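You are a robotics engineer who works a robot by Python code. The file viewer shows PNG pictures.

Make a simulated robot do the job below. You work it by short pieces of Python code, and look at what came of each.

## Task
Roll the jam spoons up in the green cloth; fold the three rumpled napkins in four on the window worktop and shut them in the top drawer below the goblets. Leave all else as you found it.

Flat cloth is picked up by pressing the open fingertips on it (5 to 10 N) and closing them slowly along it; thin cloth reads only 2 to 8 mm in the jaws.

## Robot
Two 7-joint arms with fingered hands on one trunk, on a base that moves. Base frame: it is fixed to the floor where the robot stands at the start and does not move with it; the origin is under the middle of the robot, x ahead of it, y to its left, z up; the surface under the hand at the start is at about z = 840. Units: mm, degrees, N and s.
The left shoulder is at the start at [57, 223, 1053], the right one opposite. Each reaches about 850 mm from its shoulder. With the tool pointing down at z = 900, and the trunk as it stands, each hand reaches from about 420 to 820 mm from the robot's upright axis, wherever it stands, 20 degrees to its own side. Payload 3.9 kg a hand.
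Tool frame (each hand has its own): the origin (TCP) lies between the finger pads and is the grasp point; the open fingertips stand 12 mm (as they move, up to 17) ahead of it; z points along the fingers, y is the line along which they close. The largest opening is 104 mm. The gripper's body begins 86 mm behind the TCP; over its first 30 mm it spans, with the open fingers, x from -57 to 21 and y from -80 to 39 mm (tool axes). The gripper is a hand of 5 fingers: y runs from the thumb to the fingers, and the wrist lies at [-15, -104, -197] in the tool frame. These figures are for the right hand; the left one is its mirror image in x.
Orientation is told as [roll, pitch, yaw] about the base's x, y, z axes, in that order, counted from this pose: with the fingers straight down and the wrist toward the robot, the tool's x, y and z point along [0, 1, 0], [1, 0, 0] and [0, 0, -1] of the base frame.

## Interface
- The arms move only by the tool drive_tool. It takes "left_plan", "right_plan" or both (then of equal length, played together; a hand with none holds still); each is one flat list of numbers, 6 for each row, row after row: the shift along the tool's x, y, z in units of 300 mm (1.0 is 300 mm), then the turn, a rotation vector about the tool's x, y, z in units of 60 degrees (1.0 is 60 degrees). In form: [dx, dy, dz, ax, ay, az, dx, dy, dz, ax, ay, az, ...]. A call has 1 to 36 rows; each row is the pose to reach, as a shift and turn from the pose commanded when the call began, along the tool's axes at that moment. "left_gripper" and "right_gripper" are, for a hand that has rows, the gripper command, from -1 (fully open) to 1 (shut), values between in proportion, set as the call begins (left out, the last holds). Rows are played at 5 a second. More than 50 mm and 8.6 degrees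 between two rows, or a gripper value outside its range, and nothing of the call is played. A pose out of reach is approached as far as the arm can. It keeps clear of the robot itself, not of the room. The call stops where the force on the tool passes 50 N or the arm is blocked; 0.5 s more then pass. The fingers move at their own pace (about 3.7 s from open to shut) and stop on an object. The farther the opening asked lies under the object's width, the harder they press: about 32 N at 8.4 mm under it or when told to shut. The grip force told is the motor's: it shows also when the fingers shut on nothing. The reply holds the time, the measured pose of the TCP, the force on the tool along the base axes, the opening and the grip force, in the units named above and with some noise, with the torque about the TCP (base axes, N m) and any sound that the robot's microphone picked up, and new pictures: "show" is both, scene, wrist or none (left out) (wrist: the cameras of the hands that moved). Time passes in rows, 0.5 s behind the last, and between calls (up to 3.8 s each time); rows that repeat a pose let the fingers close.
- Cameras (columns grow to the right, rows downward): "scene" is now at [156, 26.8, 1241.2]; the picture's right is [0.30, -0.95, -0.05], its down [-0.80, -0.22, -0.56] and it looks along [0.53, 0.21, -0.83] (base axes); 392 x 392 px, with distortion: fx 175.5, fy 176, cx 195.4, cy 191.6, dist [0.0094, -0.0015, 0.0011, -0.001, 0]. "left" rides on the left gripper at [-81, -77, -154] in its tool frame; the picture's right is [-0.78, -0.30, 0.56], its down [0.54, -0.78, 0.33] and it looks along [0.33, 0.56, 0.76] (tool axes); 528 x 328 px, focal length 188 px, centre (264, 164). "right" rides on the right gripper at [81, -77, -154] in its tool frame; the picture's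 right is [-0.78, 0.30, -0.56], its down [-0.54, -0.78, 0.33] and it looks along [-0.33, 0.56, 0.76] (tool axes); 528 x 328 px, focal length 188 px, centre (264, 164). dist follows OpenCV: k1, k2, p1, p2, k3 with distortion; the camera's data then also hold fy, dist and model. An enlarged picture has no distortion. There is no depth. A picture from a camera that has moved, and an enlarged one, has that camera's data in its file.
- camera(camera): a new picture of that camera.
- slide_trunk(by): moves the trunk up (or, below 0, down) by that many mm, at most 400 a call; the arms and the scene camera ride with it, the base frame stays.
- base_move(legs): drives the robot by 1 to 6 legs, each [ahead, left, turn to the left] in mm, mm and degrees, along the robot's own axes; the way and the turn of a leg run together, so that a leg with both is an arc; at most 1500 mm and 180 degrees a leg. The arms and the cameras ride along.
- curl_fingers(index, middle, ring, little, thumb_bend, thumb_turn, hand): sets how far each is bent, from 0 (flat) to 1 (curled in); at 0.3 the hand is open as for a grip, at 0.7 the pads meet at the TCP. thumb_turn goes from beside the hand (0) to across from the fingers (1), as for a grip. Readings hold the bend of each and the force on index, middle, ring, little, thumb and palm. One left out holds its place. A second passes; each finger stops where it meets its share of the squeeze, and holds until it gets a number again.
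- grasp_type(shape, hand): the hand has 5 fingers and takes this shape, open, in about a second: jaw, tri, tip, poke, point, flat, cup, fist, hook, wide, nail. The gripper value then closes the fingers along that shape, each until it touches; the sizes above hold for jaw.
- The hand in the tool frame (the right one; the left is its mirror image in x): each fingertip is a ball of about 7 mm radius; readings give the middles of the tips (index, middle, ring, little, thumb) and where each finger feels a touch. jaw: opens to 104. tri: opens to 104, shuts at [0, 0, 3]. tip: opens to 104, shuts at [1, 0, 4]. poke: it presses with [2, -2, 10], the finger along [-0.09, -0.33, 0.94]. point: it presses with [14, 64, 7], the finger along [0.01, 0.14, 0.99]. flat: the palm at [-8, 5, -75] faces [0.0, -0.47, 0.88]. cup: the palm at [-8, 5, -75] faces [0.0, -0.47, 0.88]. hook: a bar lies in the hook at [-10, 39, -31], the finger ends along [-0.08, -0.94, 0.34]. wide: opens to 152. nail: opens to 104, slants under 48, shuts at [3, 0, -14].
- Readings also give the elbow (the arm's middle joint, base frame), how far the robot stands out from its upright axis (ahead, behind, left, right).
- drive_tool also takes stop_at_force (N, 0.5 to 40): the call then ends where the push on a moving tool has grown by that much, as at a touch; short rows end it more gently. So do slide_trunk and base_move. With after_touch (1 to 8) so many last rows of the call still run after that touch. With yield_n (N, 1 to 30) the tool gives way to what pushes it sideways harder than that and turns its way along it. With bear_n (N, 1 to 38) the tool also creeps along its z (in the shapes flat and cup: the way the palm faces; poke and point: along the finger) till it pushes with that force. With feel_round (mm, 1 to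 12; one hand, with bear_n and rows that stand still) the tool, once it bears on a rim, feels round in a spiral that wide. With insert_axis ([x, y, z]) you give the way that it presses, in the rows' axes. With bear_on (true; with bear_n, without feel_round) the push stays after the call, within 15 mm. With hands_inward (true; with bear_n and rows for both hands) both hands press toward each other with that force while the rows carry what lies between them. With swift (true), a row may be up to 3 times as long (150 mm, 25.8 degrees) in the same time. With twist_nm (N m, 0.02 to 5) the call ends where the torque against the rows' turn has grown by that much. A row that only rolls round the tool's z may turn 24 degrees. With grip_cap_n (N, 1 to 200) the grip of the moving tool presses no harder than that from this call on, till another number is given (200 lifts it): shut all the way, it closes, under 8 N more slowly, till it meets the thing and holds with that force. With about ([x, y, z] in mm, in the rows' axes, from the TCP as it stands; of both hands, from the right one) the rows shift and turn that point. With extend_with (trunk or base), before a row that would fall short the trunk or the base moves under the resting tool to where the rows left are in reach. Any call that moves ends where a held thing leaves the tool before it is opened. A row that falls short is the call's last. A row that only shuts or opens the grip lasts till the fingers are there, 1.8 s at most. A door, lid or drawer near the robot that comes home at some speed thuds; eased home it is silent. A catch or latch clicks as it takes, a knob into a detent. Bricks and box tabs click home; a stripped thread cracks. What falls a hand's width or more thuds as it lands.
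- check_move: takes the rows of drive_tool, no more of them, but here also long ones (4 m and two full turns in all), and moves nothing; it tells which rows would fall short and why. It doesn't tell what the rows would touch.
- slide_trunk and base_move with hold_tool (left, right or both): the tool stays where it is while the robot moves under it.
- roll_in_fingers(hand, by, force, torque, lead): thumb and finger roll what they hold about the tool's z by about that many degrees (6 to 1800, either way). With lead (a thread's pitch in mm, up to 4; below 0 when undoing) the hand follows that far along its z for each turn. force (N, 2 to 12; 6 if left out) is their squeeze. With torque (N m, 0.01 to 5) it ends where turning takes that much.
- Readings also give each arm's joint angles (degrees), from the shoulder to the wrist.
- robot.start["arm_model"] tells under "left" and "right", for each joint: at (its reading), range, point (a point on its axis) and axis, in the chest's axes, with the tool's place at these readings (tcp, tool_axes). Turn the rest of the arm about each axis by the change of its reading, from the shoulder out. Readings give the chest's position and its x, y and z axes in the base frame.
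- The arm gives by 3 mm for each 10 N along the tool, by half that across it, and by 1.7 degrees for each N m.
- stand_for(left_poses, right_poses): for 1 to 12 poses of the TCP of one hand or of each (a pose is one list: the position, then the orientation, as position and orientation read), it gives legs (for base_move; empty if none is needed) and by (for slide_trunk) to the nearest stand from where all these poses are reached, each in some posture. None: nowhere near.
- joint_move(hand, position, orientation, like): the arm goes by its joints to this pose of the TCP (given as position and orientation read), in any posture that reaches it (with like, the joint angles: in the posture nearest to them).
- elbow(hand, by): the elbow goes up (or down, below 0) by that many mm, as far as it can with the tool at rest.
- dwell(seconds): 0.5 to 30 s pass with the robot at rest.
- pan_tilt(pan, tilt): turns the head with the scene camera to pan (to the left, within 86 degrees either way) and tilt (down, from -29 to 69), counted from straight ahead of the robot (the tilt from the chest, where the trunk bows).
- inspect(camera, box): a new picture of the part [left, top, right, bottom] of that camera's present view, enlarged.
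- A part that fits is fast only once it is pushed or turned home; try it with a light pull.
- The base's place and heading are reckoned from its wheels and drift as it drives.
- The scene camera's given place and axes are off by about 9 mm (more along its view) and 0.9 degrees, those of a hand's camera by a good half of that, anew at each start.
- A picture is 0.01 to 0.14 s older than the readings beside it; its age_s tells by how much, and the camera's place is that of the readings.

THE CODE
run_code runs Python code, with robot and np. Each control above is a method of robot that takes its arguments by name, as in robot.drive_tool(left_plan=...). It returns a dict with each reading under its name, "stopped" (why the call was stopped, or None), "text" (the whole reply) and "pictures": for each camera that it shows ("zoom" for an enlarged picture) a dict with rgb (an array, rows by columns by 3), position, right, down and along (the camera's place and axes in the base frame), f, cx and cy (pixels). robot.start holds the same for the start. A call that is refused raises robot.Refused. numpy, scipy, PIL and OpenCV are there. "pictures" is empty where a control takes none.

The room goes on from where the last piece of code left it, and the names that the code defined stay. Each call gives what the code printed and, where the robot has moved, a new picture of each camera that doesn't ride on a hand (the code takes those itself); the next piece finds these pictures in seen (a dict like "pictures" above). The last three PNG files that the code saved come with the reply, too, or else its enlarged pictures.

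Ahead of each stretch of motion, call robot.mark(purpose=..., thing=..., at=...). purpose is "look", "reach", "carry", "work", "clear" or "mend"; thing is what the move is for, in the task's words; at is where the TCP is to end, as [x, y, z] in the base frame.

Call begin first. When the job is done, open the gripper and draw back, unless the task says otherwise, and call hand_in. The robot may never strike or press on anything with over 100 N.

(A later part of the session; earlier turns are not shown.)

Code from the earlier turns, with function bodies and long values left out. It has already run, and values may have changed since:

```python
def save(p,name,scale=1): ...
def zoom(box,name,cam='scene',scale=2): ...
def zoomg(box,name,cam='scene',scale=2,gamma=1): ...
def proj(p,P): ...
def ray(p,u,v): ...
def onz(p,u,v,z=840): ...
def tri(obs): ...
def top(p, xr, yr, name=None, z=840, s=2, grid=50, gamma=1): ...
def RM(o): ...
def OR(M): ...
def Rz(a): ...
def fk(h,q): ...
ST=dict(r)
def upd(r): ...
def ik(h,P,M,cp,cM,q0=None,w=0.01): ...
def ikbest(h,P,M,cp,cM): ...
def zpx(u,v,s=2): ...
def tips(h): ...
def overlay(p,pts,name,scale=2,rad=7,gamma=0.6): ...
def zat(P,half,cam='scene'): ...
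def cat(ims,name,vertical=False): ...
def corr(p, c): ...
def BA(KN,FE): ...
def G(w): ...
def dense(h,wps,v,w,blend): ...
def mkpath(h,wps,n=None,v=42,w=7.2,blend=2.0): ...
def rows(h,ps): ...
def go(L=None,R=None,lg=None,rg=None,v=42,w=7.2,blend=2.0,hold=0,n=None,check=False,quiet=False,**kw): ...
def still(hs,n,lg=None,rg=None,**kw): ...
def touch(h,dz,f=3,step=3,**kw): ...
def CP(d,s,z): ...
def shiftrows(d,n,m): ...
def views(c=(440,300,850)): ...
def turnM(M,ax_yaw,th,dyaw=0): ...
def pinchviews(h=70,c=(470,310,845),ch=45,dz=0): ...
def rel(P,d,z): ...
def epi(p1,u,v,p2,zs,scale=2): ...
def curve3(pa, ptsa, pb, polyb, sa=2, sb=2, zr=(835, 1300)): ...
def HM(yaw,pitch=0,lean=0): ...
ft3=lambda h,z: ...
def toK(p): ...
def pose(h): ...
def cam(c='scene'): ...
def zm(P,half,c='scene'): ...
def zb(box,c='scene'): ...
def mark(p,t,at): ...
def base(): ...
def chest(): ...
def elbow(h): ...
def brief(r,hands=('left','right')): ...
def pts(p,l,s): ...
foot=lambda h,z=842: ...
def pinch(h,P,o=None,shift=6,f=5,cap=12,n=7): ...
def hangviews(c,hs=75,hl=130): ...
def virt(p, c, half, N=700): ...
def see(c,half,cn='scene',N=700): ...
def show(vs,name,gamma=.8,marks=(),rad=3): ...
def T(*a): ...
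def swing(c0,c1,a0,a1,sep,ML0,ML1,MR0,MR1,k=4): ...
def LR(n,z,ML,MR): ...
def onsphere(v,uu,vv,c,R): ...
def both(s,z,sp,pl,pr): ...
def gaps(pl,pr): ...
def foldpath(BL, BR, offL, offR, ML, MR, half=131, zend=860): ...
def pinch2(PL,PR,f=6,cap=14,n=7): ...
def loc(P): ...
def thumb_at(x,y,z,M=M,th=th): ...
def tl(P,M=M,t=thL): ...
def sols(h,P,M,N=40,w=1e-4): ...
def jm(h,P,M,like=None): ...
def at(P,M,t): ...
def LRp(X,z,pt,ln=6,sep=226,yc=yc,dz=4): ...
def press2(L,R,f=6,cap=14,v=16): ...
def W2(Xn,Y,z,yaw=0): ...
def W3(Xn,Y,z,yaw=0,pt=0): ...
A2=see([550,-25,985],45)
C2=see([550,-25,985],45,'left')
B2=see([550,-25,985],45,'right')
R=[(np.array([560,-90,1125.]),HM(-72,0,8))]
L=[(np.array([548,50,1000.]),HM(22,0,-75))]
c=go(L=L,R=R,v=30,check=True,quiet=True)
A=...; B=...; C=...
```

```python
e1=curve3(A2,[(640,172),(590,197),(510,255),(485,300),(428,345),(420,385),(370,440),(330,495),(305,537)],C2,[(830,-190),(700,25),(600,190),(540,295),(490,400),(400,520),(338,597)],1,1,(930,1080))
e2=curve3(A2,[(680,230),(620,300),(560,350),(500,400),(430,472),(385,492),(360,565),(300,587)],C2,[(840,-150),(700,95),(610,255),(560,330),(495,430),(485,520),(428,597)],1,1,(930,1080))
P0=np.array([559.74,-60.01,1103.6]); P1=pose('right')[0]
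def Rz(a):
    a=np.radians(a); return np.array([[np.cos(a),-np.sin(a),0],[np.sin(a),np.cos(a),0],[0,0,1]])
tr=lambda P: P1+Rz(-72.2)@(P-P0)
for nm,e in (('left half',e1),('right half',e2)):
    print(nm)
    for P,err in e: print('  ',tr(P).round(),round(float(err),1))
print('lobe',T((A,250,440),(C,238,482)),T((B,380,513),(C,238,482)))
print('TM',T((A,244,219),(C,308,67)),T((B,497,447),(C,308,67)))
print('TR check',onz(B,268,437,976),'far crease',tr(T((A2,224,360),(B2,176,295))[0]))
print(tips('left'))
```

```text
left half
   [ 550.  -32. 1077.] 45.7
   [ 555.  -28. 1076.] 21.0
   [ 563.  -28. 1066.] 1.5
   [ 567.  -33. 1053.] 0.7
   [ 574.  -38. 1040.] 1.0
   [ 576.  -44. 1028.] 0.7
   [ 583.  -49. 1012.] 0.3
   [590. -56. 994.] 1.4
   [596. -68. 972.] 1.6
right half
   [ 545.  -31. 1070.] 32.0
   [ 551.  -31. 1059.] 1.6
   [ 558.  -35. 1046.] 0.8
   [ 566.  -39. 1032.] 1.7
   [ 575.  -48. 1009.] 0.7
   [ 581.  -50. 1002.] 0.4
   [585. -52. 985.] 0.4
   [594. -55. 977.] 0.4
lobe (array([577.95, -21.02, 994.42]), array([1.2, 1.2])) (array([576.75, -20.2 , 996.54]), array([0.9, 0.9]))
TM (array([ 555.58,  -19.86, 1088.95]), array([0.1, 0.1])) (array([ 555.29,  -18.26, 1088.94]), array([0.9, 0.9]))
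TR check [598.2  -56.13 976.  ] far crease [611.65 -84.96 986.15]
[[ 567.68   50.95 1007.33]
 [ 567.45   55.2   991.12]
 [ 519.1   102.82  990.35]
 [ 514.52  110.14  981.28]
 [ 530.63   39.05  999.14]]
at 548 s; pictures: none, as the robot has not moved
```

```python
Ml=HM(20,0,-80)
pl,M0=pose('left'); th=M0.T@(tips('left')[4]-pl); print('thumb in tool',th)
thT=np.array([th[0],-17.0,th[2]])
gapP=np.array([557.5,-31,1061.])
Ppre=gapP-Ml[:,2]*20-Ml@thT
mark('mend','purple napkin',list(Ppre))
L=[(Ppre-Ml[:,2]*15+[0,0,-8],Ml),(Ppre,Ml)]
c=go(L=L,v=20,check=True,quiet=True)
if 'every row' in c['text']:
    r=go(L=L,v=20,lg=G(19))
    C=see(gapP,45,'left'); B=see(gapP,55,'right'); A=see(gapP,55)
    mk=[gapP,tips('left')[4]]
    show([C],'a.png',0.6,marks=mk); show([B],'b.png',0.6,marks=mk); show([A],'c.png',0.6,marks=mk)
    print(tips('left'))
else: print(c['text'])
```

```text
thumb in tool [  0.1 -19.7   3.4]
7 rows; every row is in reach
left fingertips at the last pose, as now bent (base frame): [[-83.0, 579.0, 1073.0], [-86.0, 578.0, 1057.0], [-128.0, 525.0, 1050.0], [-134.0, 521.0, 1041.0], [-67.0, 543.0, 1065.0]]
t 550.4 stopped: None
  left [ 564.77   -4.05 1065.9 ] [-80.   -0.2  20.3] F [-0.26 -1.78 -0.1 ] w 18.1 gf 0.1 gap 34.2 elbow [266. 357. 914.]
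[[ 581.66   -3.39 1073.26]
 [ 581.37   -1.27 1056.77]
 [ 537.82   48.78 1050.88]
 [ 533.23   56.97 1040.32]
 [ 549.93  -12.64 1064.51]]
at 550 s; pictures: scene, a.png, b.png, c.png
```

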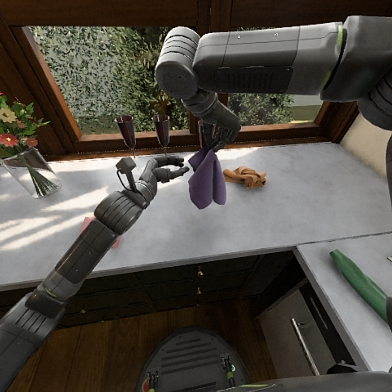

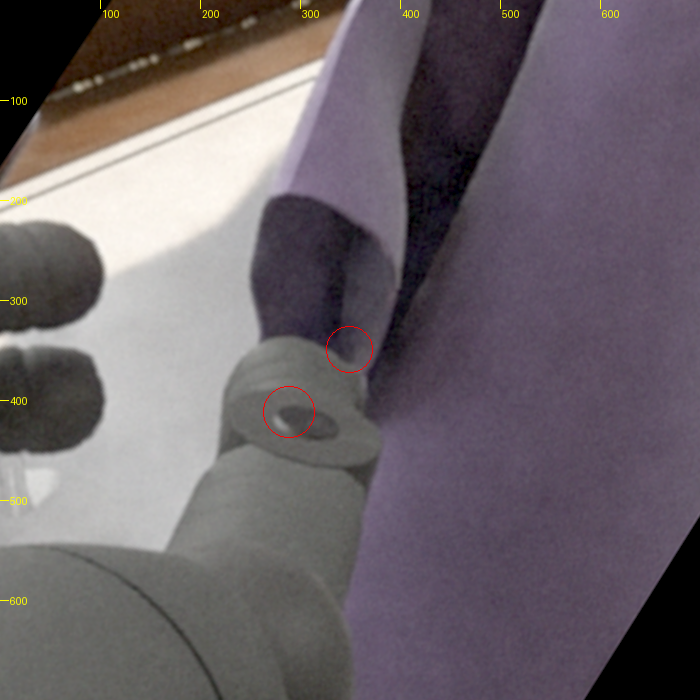

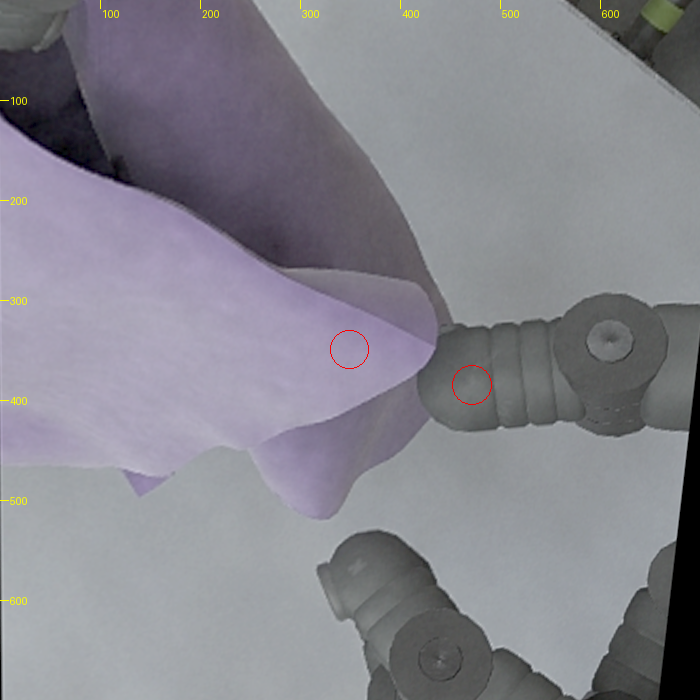

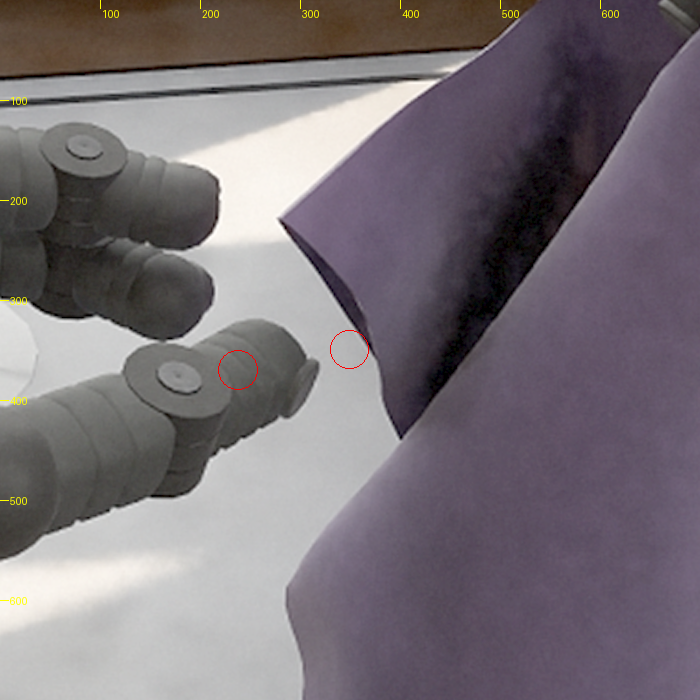

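```python
Pin=gapP+Ml[:,1]*3+Ml[:,2]*20+[0,0,5]-Ml@thT
L=[(Ppre+Ml[:,1]*3+Ml[:,2]*10+[0,0,5],Ml),(Pin,Ml)]
c=go(L=L,v=12,check=True,quiet=True)
if 'every row' in c['text']:
    r=go(L=L,v=12)
    P=pose('left')[0]
    C=see(P+[0,0,-15],55,'left'); B=see(P+[0,0,-20],70,'right'); A=see(P+[0,0,-20],70)
    show([C],'a.png',0.6); show([B],'b.png',0.6); show([A],'c.png',0.6)
    print(tips('left'))
else: print(c['text'])
```

```text
6 rows; every row is in reach
left fingertips at the last pose, as now bent (base frame): [[-49.0, 598.0, 1070.0], [-52.0, 597.0, 1053.0], [-95.0, 548.0, 1048.0], [-102.0, 543.0, 1037.0], [-36.0, 568.0, 1062.0]]
t 552.2 stopped: None
  left [ 582.07  -39.55 1063.1 ] [-80.   -0.1  19.8] F [-0.05 -1.71  0.2 ] w 18.1 gf 0.1 gap 34.2 elbow [280. 323. 915.]
[[ 598.98  -39.04 1070.43]
 [ 598.67  -36.93 1053.94]
 [ 555.55   13.5  1048.09]
 [ 551.02   21.72 1037.54]
 [ 567.15  -48.02 1061.74]]
at 552 s; pictures: scene, a.png, b.png, c.png
```

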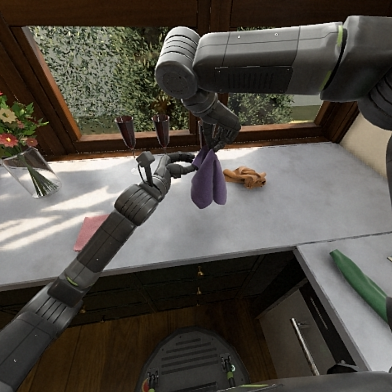

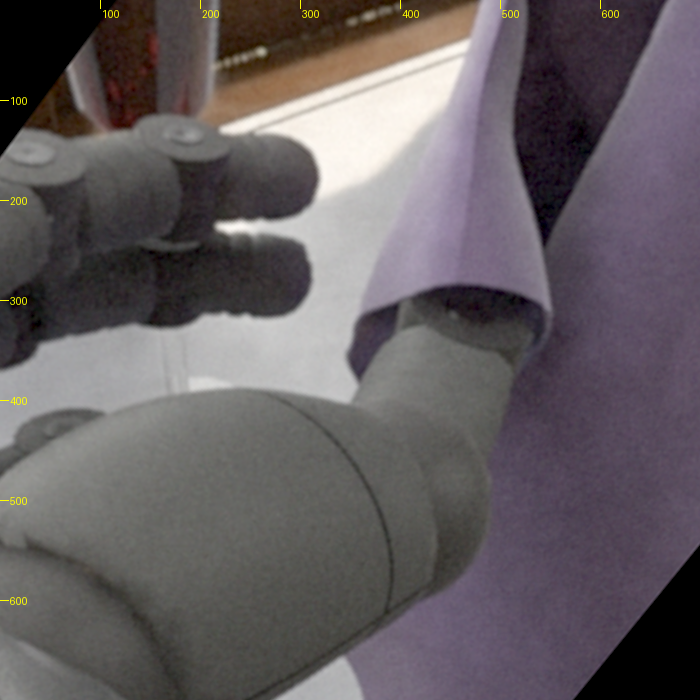

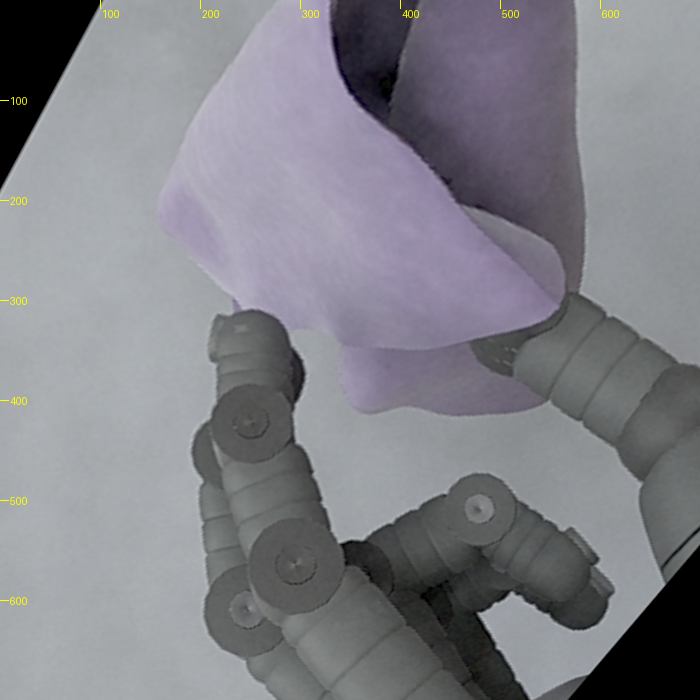

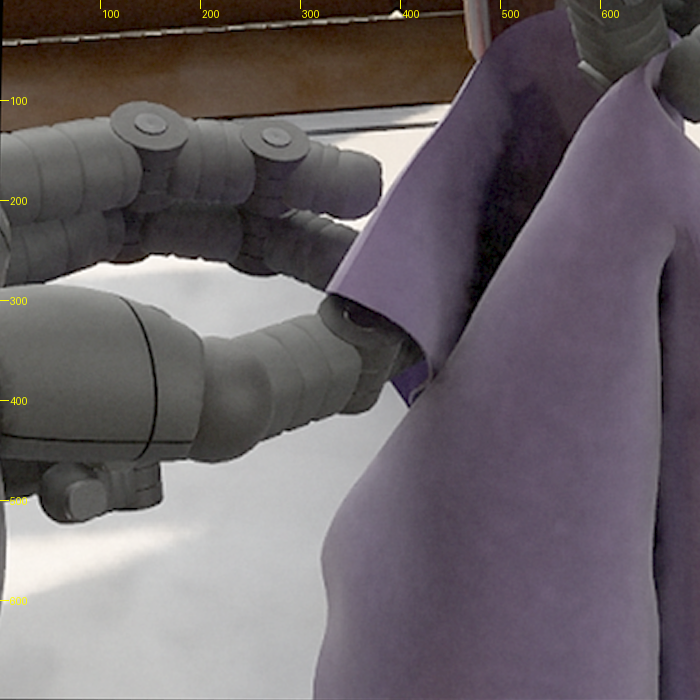

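```python
Pt=np.array([583,-63,1028.])-Ml@thT
mark('mend','purple napkin',list(Pt))
L=[(Pt,Ml)]
c=go(L=L,v=10,check=True,quiet=True)
if 'every row' in c['text']:
    r=go(L=L,v=10)
    P=pose('left')[0]
    C=see(P+[0,0,-10],55,'left'); B=see(P+[0,0,-10],70,'right'); A=see(P+[0,0,-10],70)
    show([C],'a.png',0.6); show([B],'b.png',0.6); show([A],'c.png',0.6)
    print(tips('left'))
else: print(c['text'])
```

```text
7 rows; every row is in reach
left fingertips at the last pose, as now bent (base frame): [[-37.0, 616.0, 1036.0], [-40.0, 615.0, 1019.0], [-82.0, 565.0, 1013.0], [-90.0, 560.0, 1003.0], [-23.0, 586.0, 1028.0]]
t 554.8 stopped: None
  left [ 597.95  -53.83 1028.6 ] [-80.   -0.1  19.8] F [-0.16 -1.8   0.1 ] w 18.1 gf 0.2 gap 34.2 elbow [272. 312. 906.]
[[ 614.86  -53.32 1035.93]
 [ 614.56  -51.2  1019.44]
 [ 571.44   -0.77 1013.59]
 [ 566.9     7.45 1003.04]
 [ 583.04  -62.29 1027.24]]
at 555 s; pictures: scene, a.png, b.png, c.png
```

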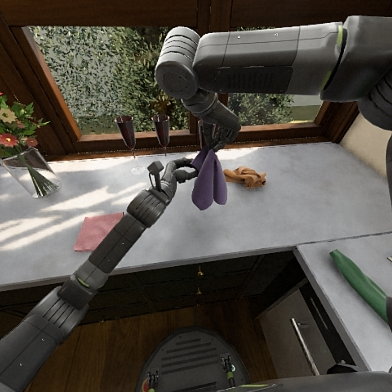

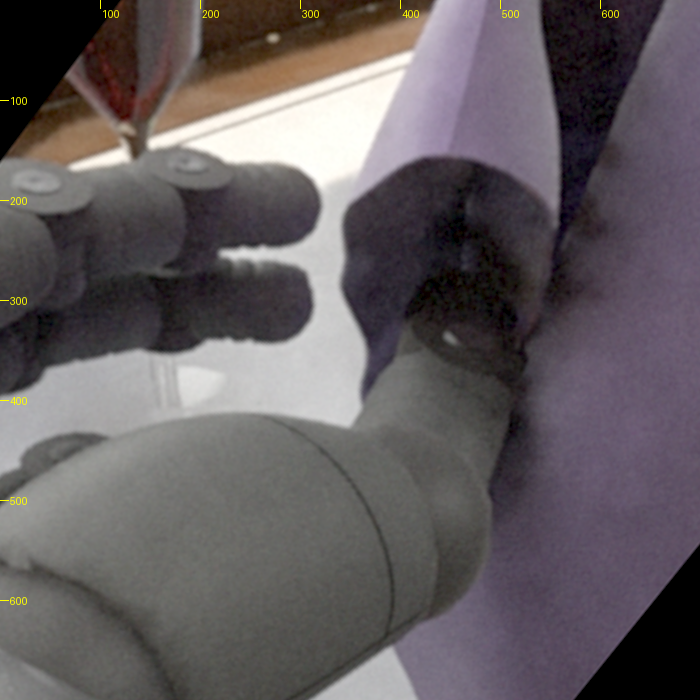

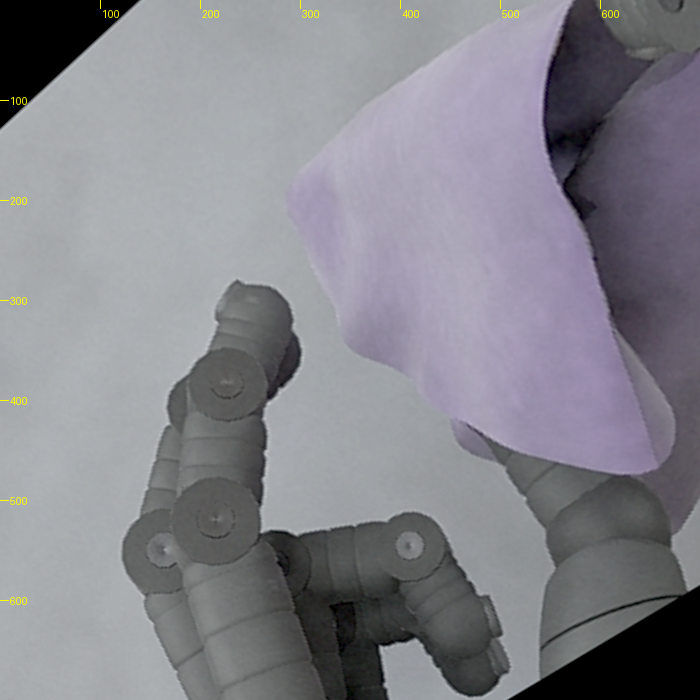

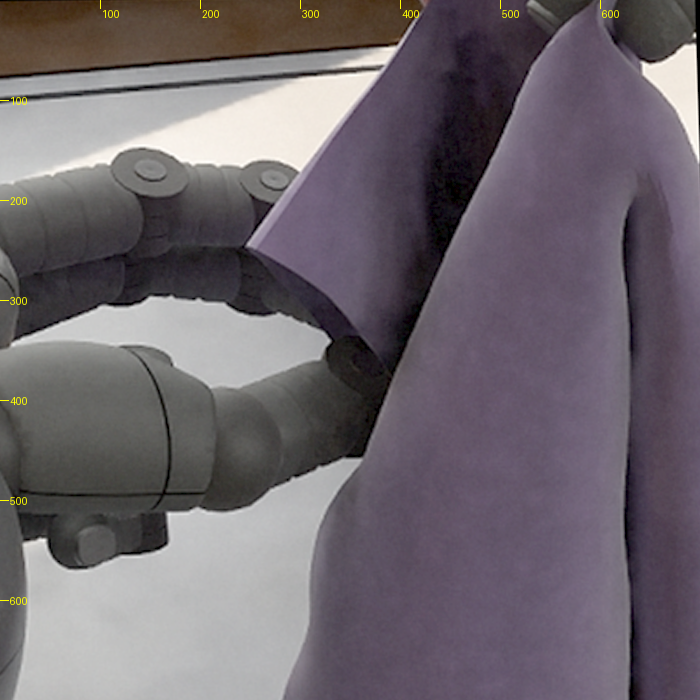

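```python
print('TM',T((A,246,248),(C,455,157)),T((B,655,470),(C,455,157)))
ee=curve3(B,[(600,470),(540,457),(490,437),(455,418),(410,378),(350,345),(320,280),(287,197)],C,[(455,157),(400,172),(345,210),(343,280),(363,340),(365,410),(380,470)],1,1,(940,1080))
for P_,e_ in ee: print(P_.round(),round(float(e_),1))
print(B['position'],C['position'])
W_=see([580,-80,1010],120,'left'); W2_=see([580,-80,1010],120); show([W_,W2_],'a.png',0.5)
```

```text
TM (array([ 549.27,  -27.52, 1081.99]), array([0., 0.])) (array([ 549.39,  -27.06, 1082.  ]), array([0.4, 0.4]))
[ 557.  -27. 1077.] 2.1
[ 565.  -29. 1069.] 0.7
[ 573.  -33. 1060.] 0.5
[ 577.  -39. 1034.] 0.4
[ 586.  -44. 1048.] 0.4
[598. -60. 992.] 0.2
[ 604.  -62. 1041.] 0.5
[ 612.  -79. 1036.] 0.6
[ 593.35   -0.36 1285.84] [ 473.49   45.47 1138.57]
at 555 s; pictures: a.png
```

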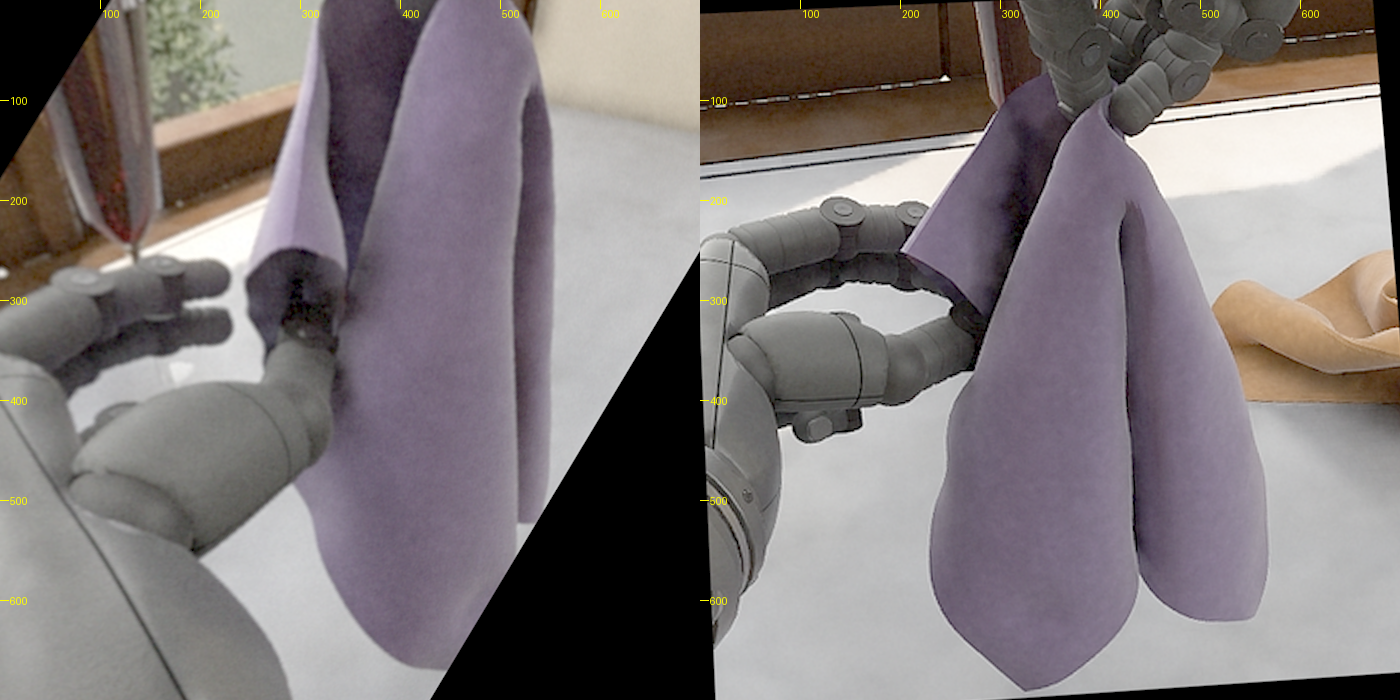

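```python
Pt=np.array([596,-80,1000.])-Ml@thT
mark('mend','purple napkin',list(Pt))
L=[(Pt,Ml)]
c=go(L=L,v=10,check=True,quiet=True)
if 'every row' in c['text']:
    r=go(L=L,v=10)
    P=pose('left')[0]
    C=see(P+[0,0,0],55,'left'); B=see(P+[0,0,0],60,'right'); A=see(P+[0,0,0],70)
    show([C],'a.png',0.5); show([B],'b.png',0.6); show([A],'c.png',0.5)
    print(tips('left'))
else: print(c['text'])
```

```text
6 rows; every row is in reach
left fingertips at the last pose, as now bent (base frame): [[-22.0, 631.0, 1008.0], [-25.0, 630.0, 991.0], [-67.0, 581.0, 986.0], [-74.0, 575.0, 975.0], [-8.0, 601.0, 1000.0]]
t 556.2 stopped: None
  left [ 611.12  -70.73 1000.7 ] [-80.    0.   20.3] F [-0.26 -1.78  0.2 ] w 18.1 gf 0.1 gap 34.2 elbow [269. 294. 901.]
[[ 628.04  -70.07 1008.  ]
 [ 627.69  -67.97  991.51]
 [ 584.12  -17.92  985.7 ]
 [ 579.5    -9.74  975.15]
 [ 596.28  -79.33  999.37]]
at 557 s; pictures: scene, a.png, b.png, c.png
```

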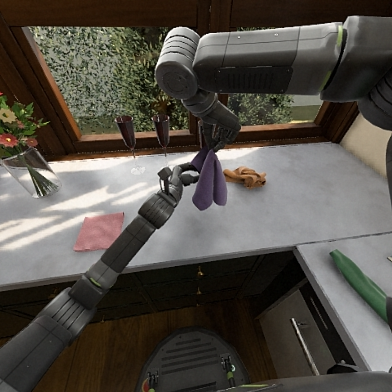

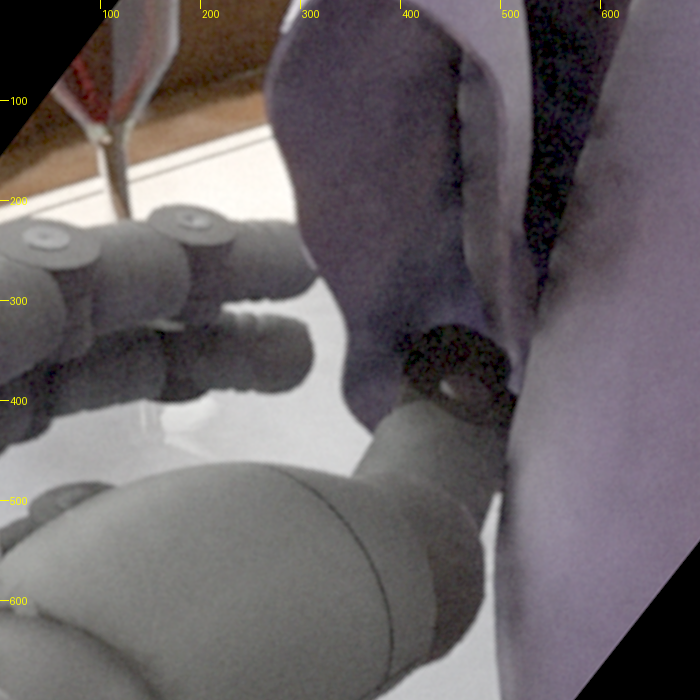

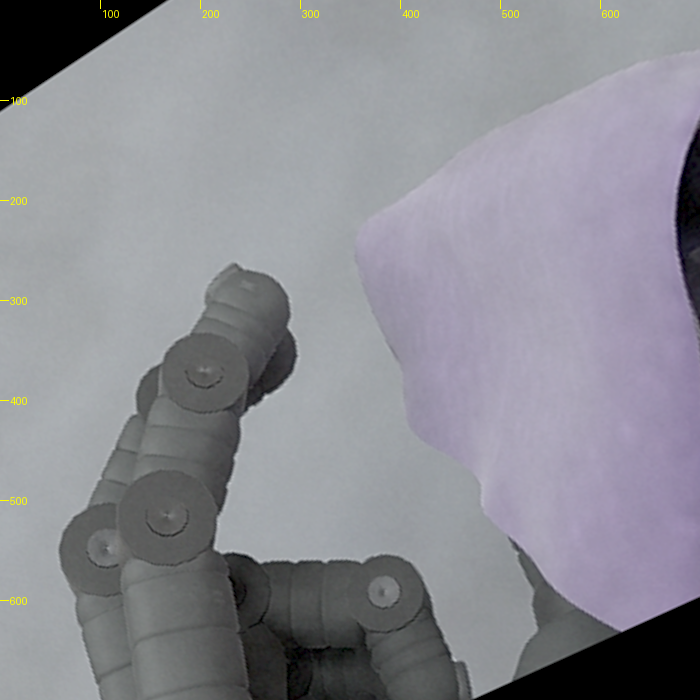

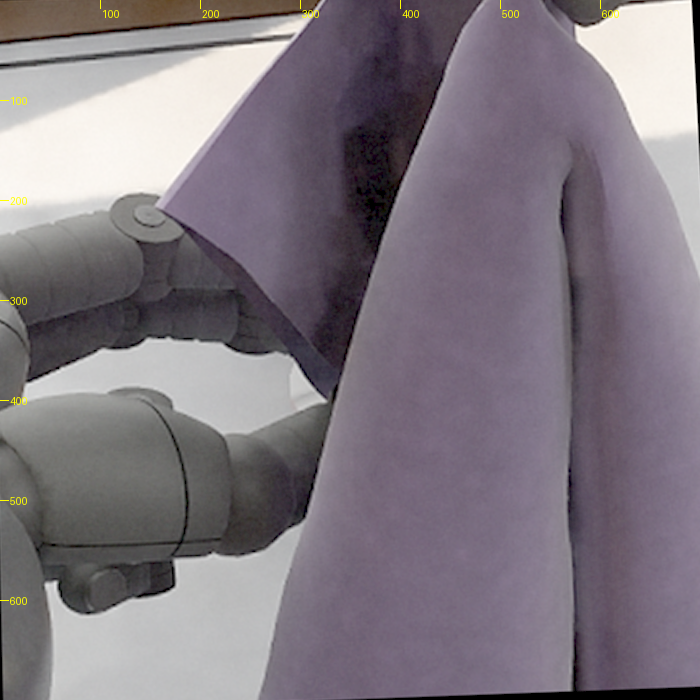

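```python
ee=curve3(B,[(620,630),(550,580),(485,510),(480,480),(450,458),(410,428),(403,380),(380,315),(357,245)],C,[(330,-20),(290,20),(266,95),(290,175),(310,250),(345,330),(345,390),(372,432),(400,470)],1,1,(950,1085))
for P_,e_ in ee: print(P_.round(),round(float(e_),1))
print(T((B,410,428),(C,345,395)),T((B,483,505),(C,310,250)))
for z in (975,985,995): print(z,onz(B,357,245,z),onz(B,410,428,z),onz(C,345,395,z),onz(C,372,432,z))
```

```text
[ 563.  -29. 1055.] 0.5
[ 575.  -32. 1065.] 7.6
[ 585.  -40. 1058.] 0.7
[ 585.  -50. 1025.] 0.4
[ 590.  -51. 1029.] 0.5
[ 597.  -54. 1030.] 0.5
[601. -72. 985.] 0.5
[ 604.  -61. 1062.] 0.9
[ 610.  -71. 1060.] 25.2
(array([ 597.68,  -59.18, 1004.99]), array([0.1, 0.1])) (array([ 584.15,  -43.47, 1040.65]), array([0.3, 0.3]))
975 [616.37 -97.26 975.  ] [598.22 -65.31 975.  ] [629.28 -83.94 975.  ] [617.73 -80.98 975.  ]
985 [615.63 -94.14 985.  ] [598.06 -63.22 985.  ] [618.73 -75.73 985.  ] [608.03 -72.99 985.  ]
995 [614.89 -91.03 995.  ] [597.91 -61.13 995.  ] [608.17 -67.52 995.  ] [598.32 -64.99 995.  ]
at 557 s; pictures: none, as the robot has not moved
```

```python
P=pose('left')[0]
r=go(L=[(P-Ml[:,1]*5+Ml[:,2]*2,Ml)],n=3,hold=3,lg=1,grip_cap_n=12)
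P=pose('left')[0]
C=see(P,55,'left'); B=see(P,60,'right')
show([C,B],'a.png',0.5)
print(tips('left'))
```

```text
t 558.6 stopped: None
  left [ 607.    -74.67 1000.7 ] [-80.2   0.1  20.1] F [-0.16 -1.8   0.1 ] w 0.0 gf 12.2 gap 13.0 elbow [266. 291. 899.]
[[ 608.66  -79.17 1008.5 ]
 [ 609.76  -77.03  989.6 ]
 [ 579.46  -20.43  985.88]
 [ 575.53  -12.65  976.31]
 [ 600.92  -80.75  998.16]]
at 559 s; pictures: scene, a.png
```

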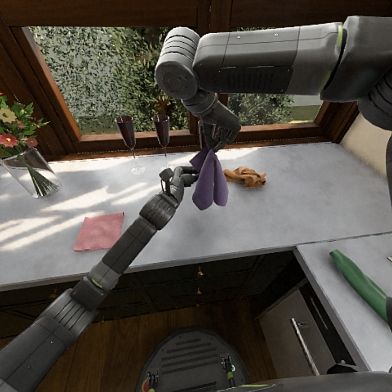

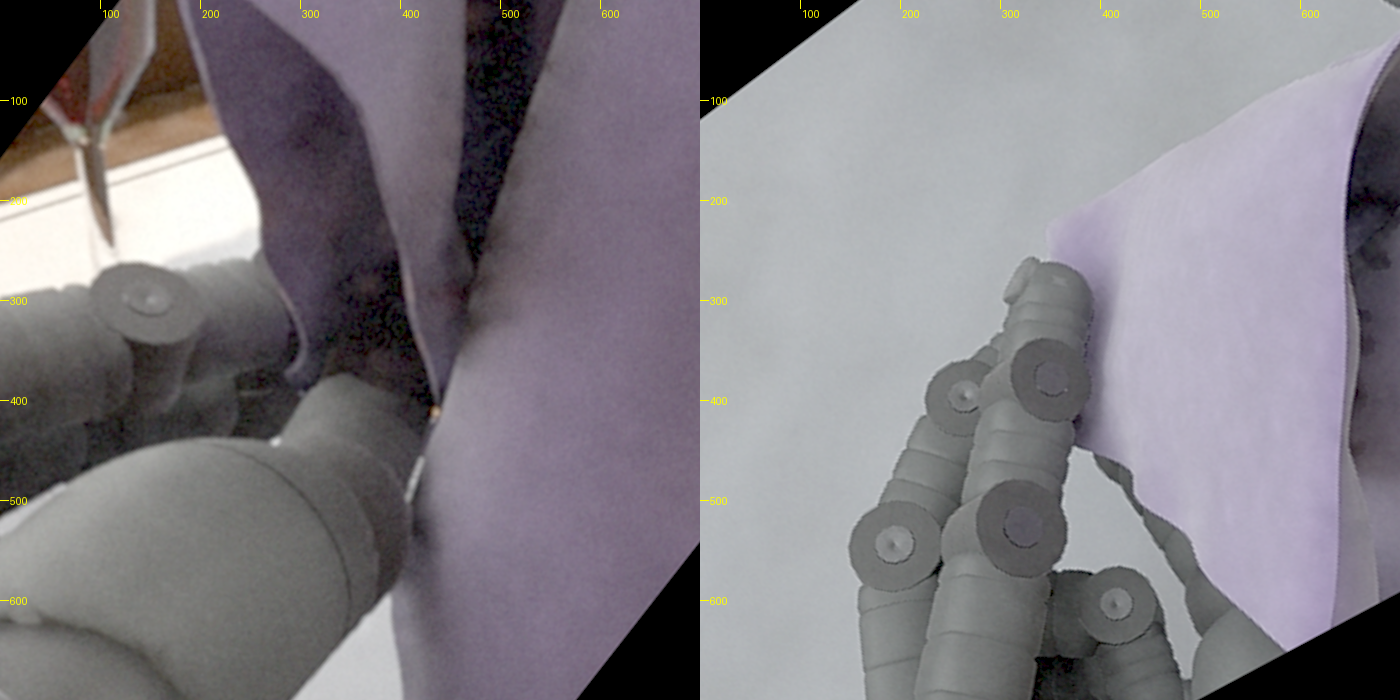

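```python
mark('mend','purple napkin',[590,30,1055])
L=[(np.array([603,-25,1012.]),HM(14,0,-66)),(np.array([590,30,1055.]),HM(4,0,-45))]
R=[(np.array([563,-100,1090.]),HM(-45,0,14)),(np.array([580,-80,1030.]),HM(-10,0,25))]
c=go(L=L,R=R,v=26,check=True,quiet=True)
if 'every row' in c['text']:
    r=go(L=L,R=R,v=26)
    A=see([580,-30,980],140); show([A],'a.png',0.6); show([cam('left'),cam('right')],'b.png',0.6)
else: print(c['text'])
```

```text
11 rows; every row is in reach
left fingertips at the last pose, as now bent (base frame): [[-108.0, 580.0, 1059.0], [-120.0, 580.0, 1043.0], [-173.0, 560.0, 1080.0], [-185.0, 557.0, 1076.0], [-113.0, 573.0, 1051.0]]
right fingertips at the last pose, as now bent (base frame): [[-16.0, 591.0, 1031.0], [0.0, 586.0, 1024.0], [44.0, 580.0, 1080.0], [57.0, 579.0, 1079.0], [-10.0, 579.0, 1029.0]]
t 562.5 stopped: None
  left [ 590.     29.93 1055.2 ] [-44.7   0.2   3.9] F [-0.32 -1.47  0.2 ] w 0.0 gf 12.2 gap 12.4 elbow [ 343.  409. 1050.]
  right [ 580.38  -79.03 1030.8 ] [ 25.    0.  -10.3] F [0.34 0.25 0.  ] w 0.0 gf 14.4 gap 12.7 elbow [ 294. -406. 1244.]
at 563 s; pictures: scene, a.png, b.png
```

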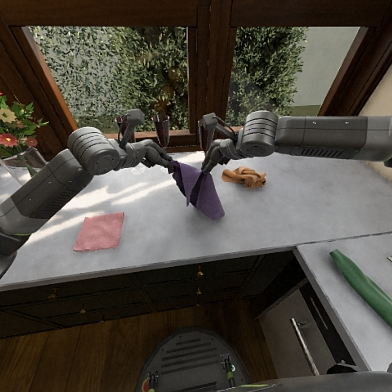

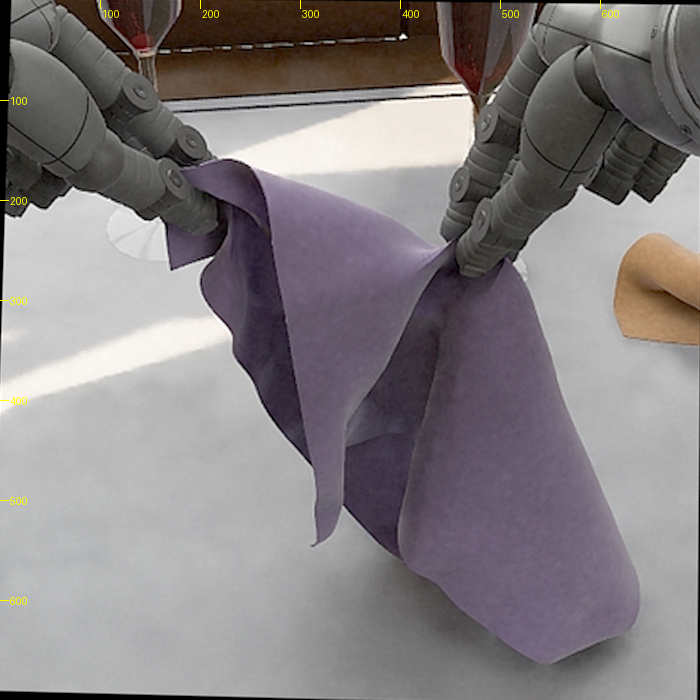

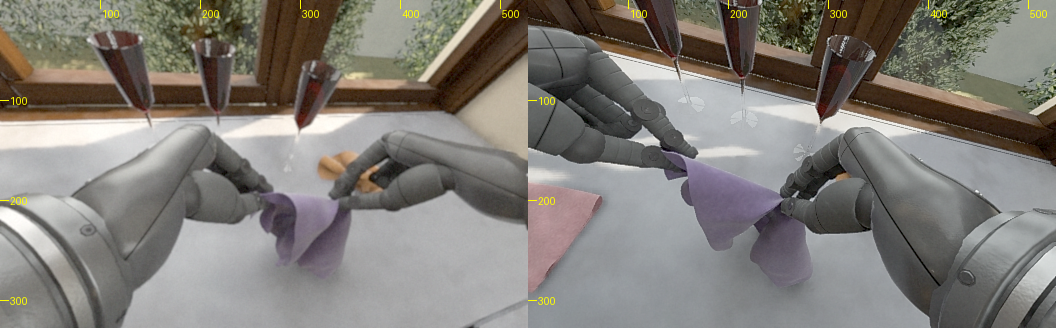

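```python
mark('mend','purple napkin',[590,50,1150])
r=still(['right'],2,rg=G(22))
L=[(np.array([590,50,1150.]),HM(0,0,-32))]
R=[(np.array([578,-125,1035.]),HM(-10,0,32)),(np.array([540,-140,960.]),HM(-10,0,48))]
c=go(L=L,R=R,v=22,check=True,quiet=True)
if 'every row' in c['text']:
    r=go(L=L,R=R,v=22,rg=G(30),hold=2)
    A=see([580,30,980],190); show([A],'a.png',0.6)
    B=see([580,40,960],150,'right'); C=see([580,40,950],110,'left'); show([B],'b.png',0.6); show([C],'c.png',0.6)
else: print(c['text'])
```

```text
t 564.2 stopped: None
  right [ 580.55  -79.26 1030.5 ] [25.   0.  -9.9] F [ 0.38 -0.16  0.  ] w 22.4 gf 0.0 gap 38.6 elbow [ 294. -407. 1244.]
8 rows; every row is in reach
left fingertips at the last pose, as now bent (base frame): [[-127.0, 579.0, 1151.0], [-143.0, 576.0, 1139.0], [-191.0, 563.0, 1191.0], [-203.0, 560.0, 1189.0], [-136.0, 571.0, 1146.0]]
right fingertips at the last pose, as now bent (base frame): [[51.0, 573.0, 964.0], [63.0, 573.0, 951.0], [117.0, 546.0, 979.0], [130.0, 544.0, 974.0], [56.0, 535.0, 958.0]]
t 566.4 stopped: None
  left [ 590.46   50.18 1149.4 ] [-32.2  -0.2  -0. ] F [-0.25 -0.97  0.  ] w 0.0 gf 12.2 gap 12.4 elbow [ 372.  393. 1137.]
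  right [ 539.48 -140.41  960.4 ] [ 48.    0.  -10.3] F [0.34 0.25 0.1 ] w 28.9 gf 0.1 gap 45.4 elbow [ 202. -483. 1161.]
at 567 s; pictures: scene, a.png, b.png, c.png
```

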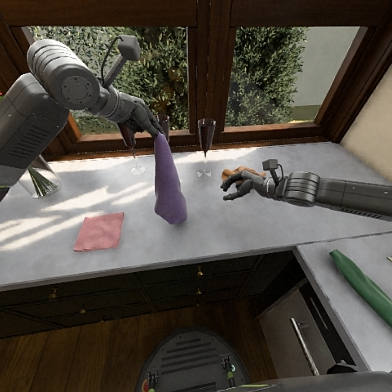

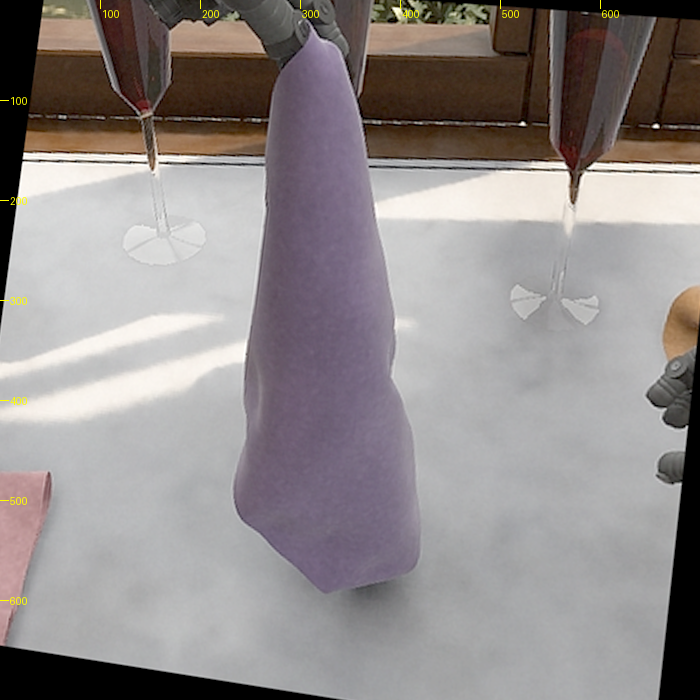

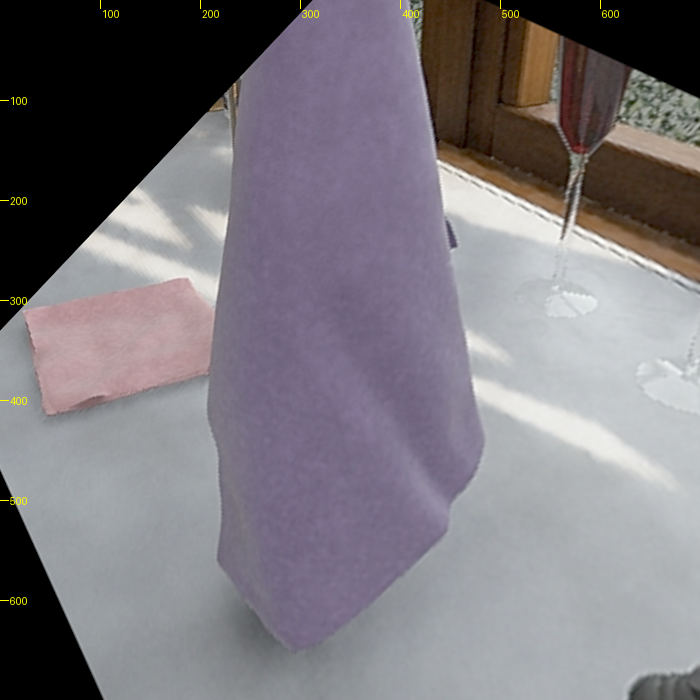

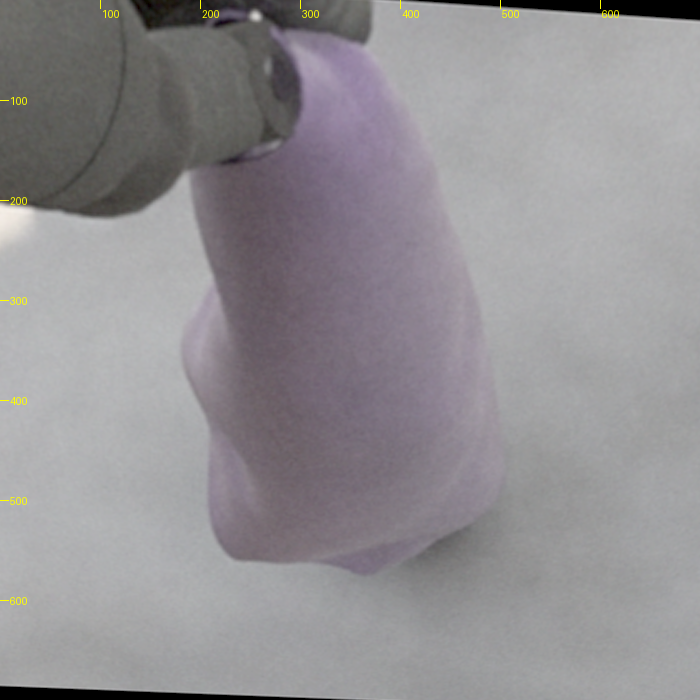

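```python
print(T((A,328,592),(B,298,652)),T((A,235,500),(C,212,510)))
mark('mend','purple napkin',[570,60,1165])
L=[(np.array([570,60,1165.]),HM(-85,0,-20))]
c=go(L=L,v=22,check=True,quiet=True)
if 'every row' in c['text']:
    r=go(L=L,v=22,hold=2)
    A=see([570,50,980],190); show([A],'a.png',0.6)
    B=see([570,50,950],130,'right'); C=see([570,50,950],110,'left'); show([B],'b.png',0.6); show([C],'c.png',0.6)
else: print(c['text'])
```

```text
(array([551.23,  39.58, 783.66]), array([7.8, 7.8])) (array([548.4 ,  97.39, 889.31]), array([1.7, 1.7]))
14 rows; every row is in reach
left fingertips at the last pose, as now bent (base frame): [[-140.0, 545.0, 1164.0], [-144.0, 563.0, 1157.0], [-159.0, 598.0, 1218.0], [-163.0, 610.0, 1218.0], [-148.0, 554.0, 1162.0]]
t 571.2 stopped: None
  left [ 569.27   59.98 1164.8 ] [-20.2   0.1 -84.8] F [-0.48 -0.54  0.2 ] w 0.0 gf 12.1 gap 12.8 elbow [ 396.  291. 1211.]
at 572 s; pictures: scene, a.png, b.png, c.png
```

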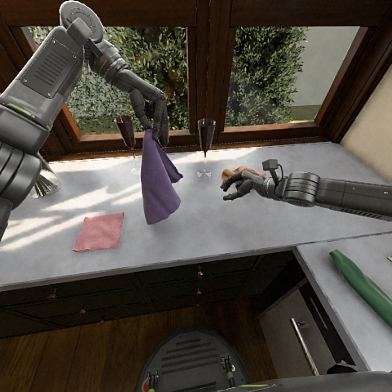

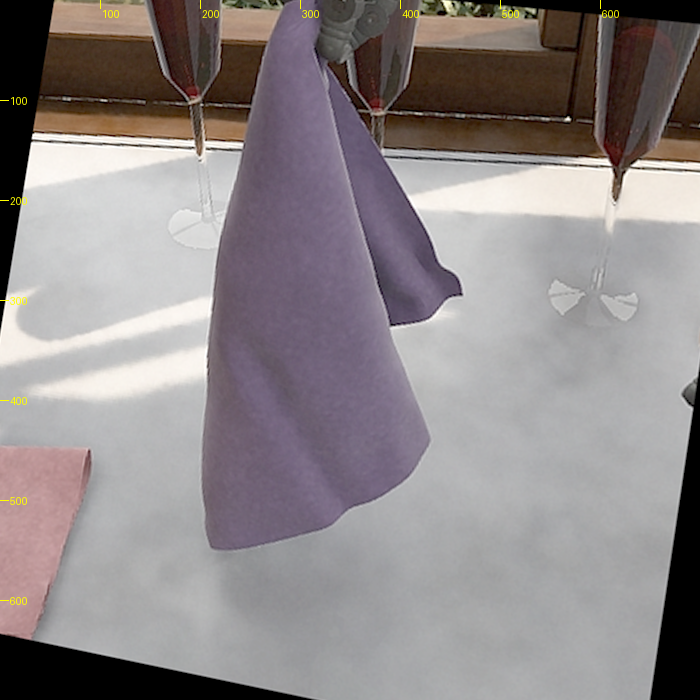

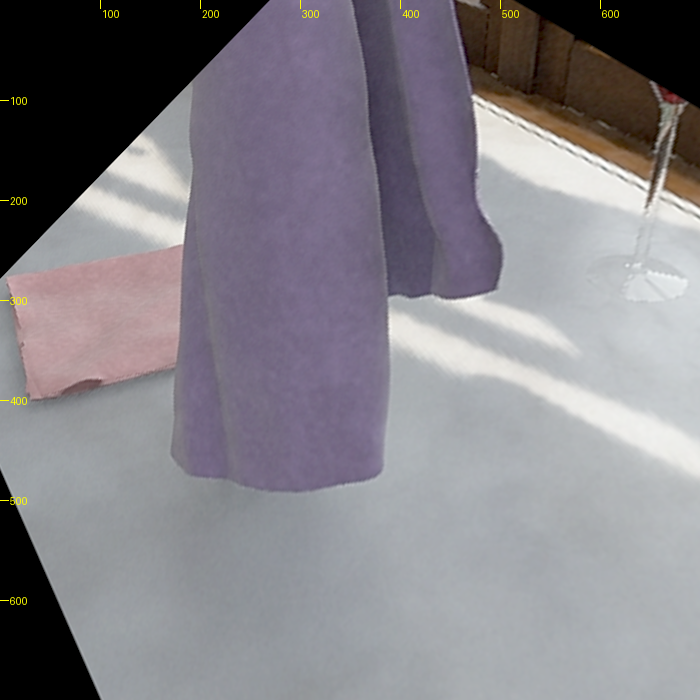

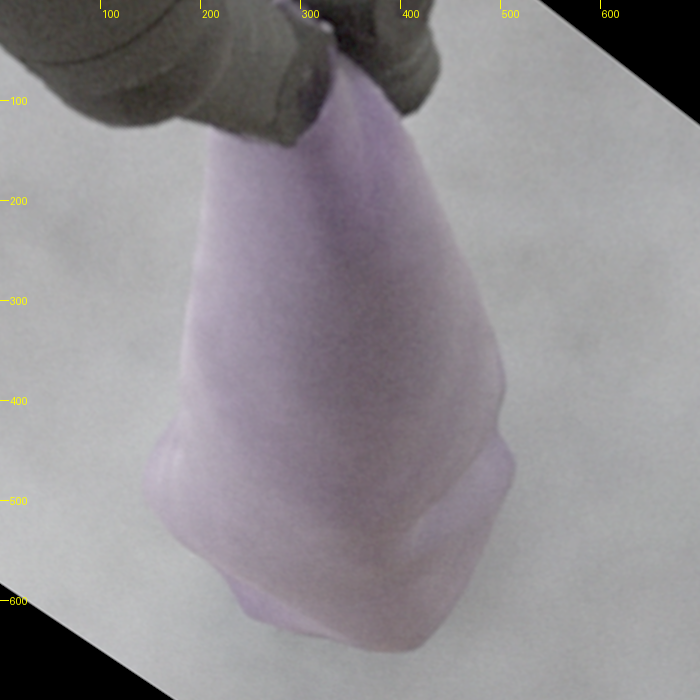

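```python
pl=pose('left')[0]
for nm,a,b in (('far corner',(462,295),(498,287)),('near corner',(430,440),(383,470)),('bottom left',(215,549),(185,472)),('far bump',(455,275),(500,250)),('far low',(415,322),(440,298))):
    P_,e_=T((A,*a),(B,*b)); print(nm,P_,e_,round(np.linalg.norm(P_-pl)))
print(T((A,215,549),(C,410,650)))
print(A['position'],B['position'],C['position'])
D=see(pl+[0,0,-40],70); E=see(pl+[0,0,-60],90,'right'); show([D,E],'a.png',0.55)
show([cam('right')],'b.png',0.6)
```

```text
far corner [ 590.42   -9.34 1002.79] [1.7 1.7] 177
near corner [558.19   4.16 928.22] [3.3 3.3] 243
bottom left [521.2  125.66 852.8 ] [3.8 3.8] 322
far bump [ 593.65   -4.81 1012.79] [2.5 2.5] 167
far low [586.02  15.14 986.77] [0.9 0.9] 184
(array([517.45, 126.21, 863.61]), array([1., 1.]))
[ 151.26   20.38 1374.61] [ 454.94 -183.95 1121.97] [ 535.64  140.3  1338.08]
at 572 s; pictures: a.png, b.png
```

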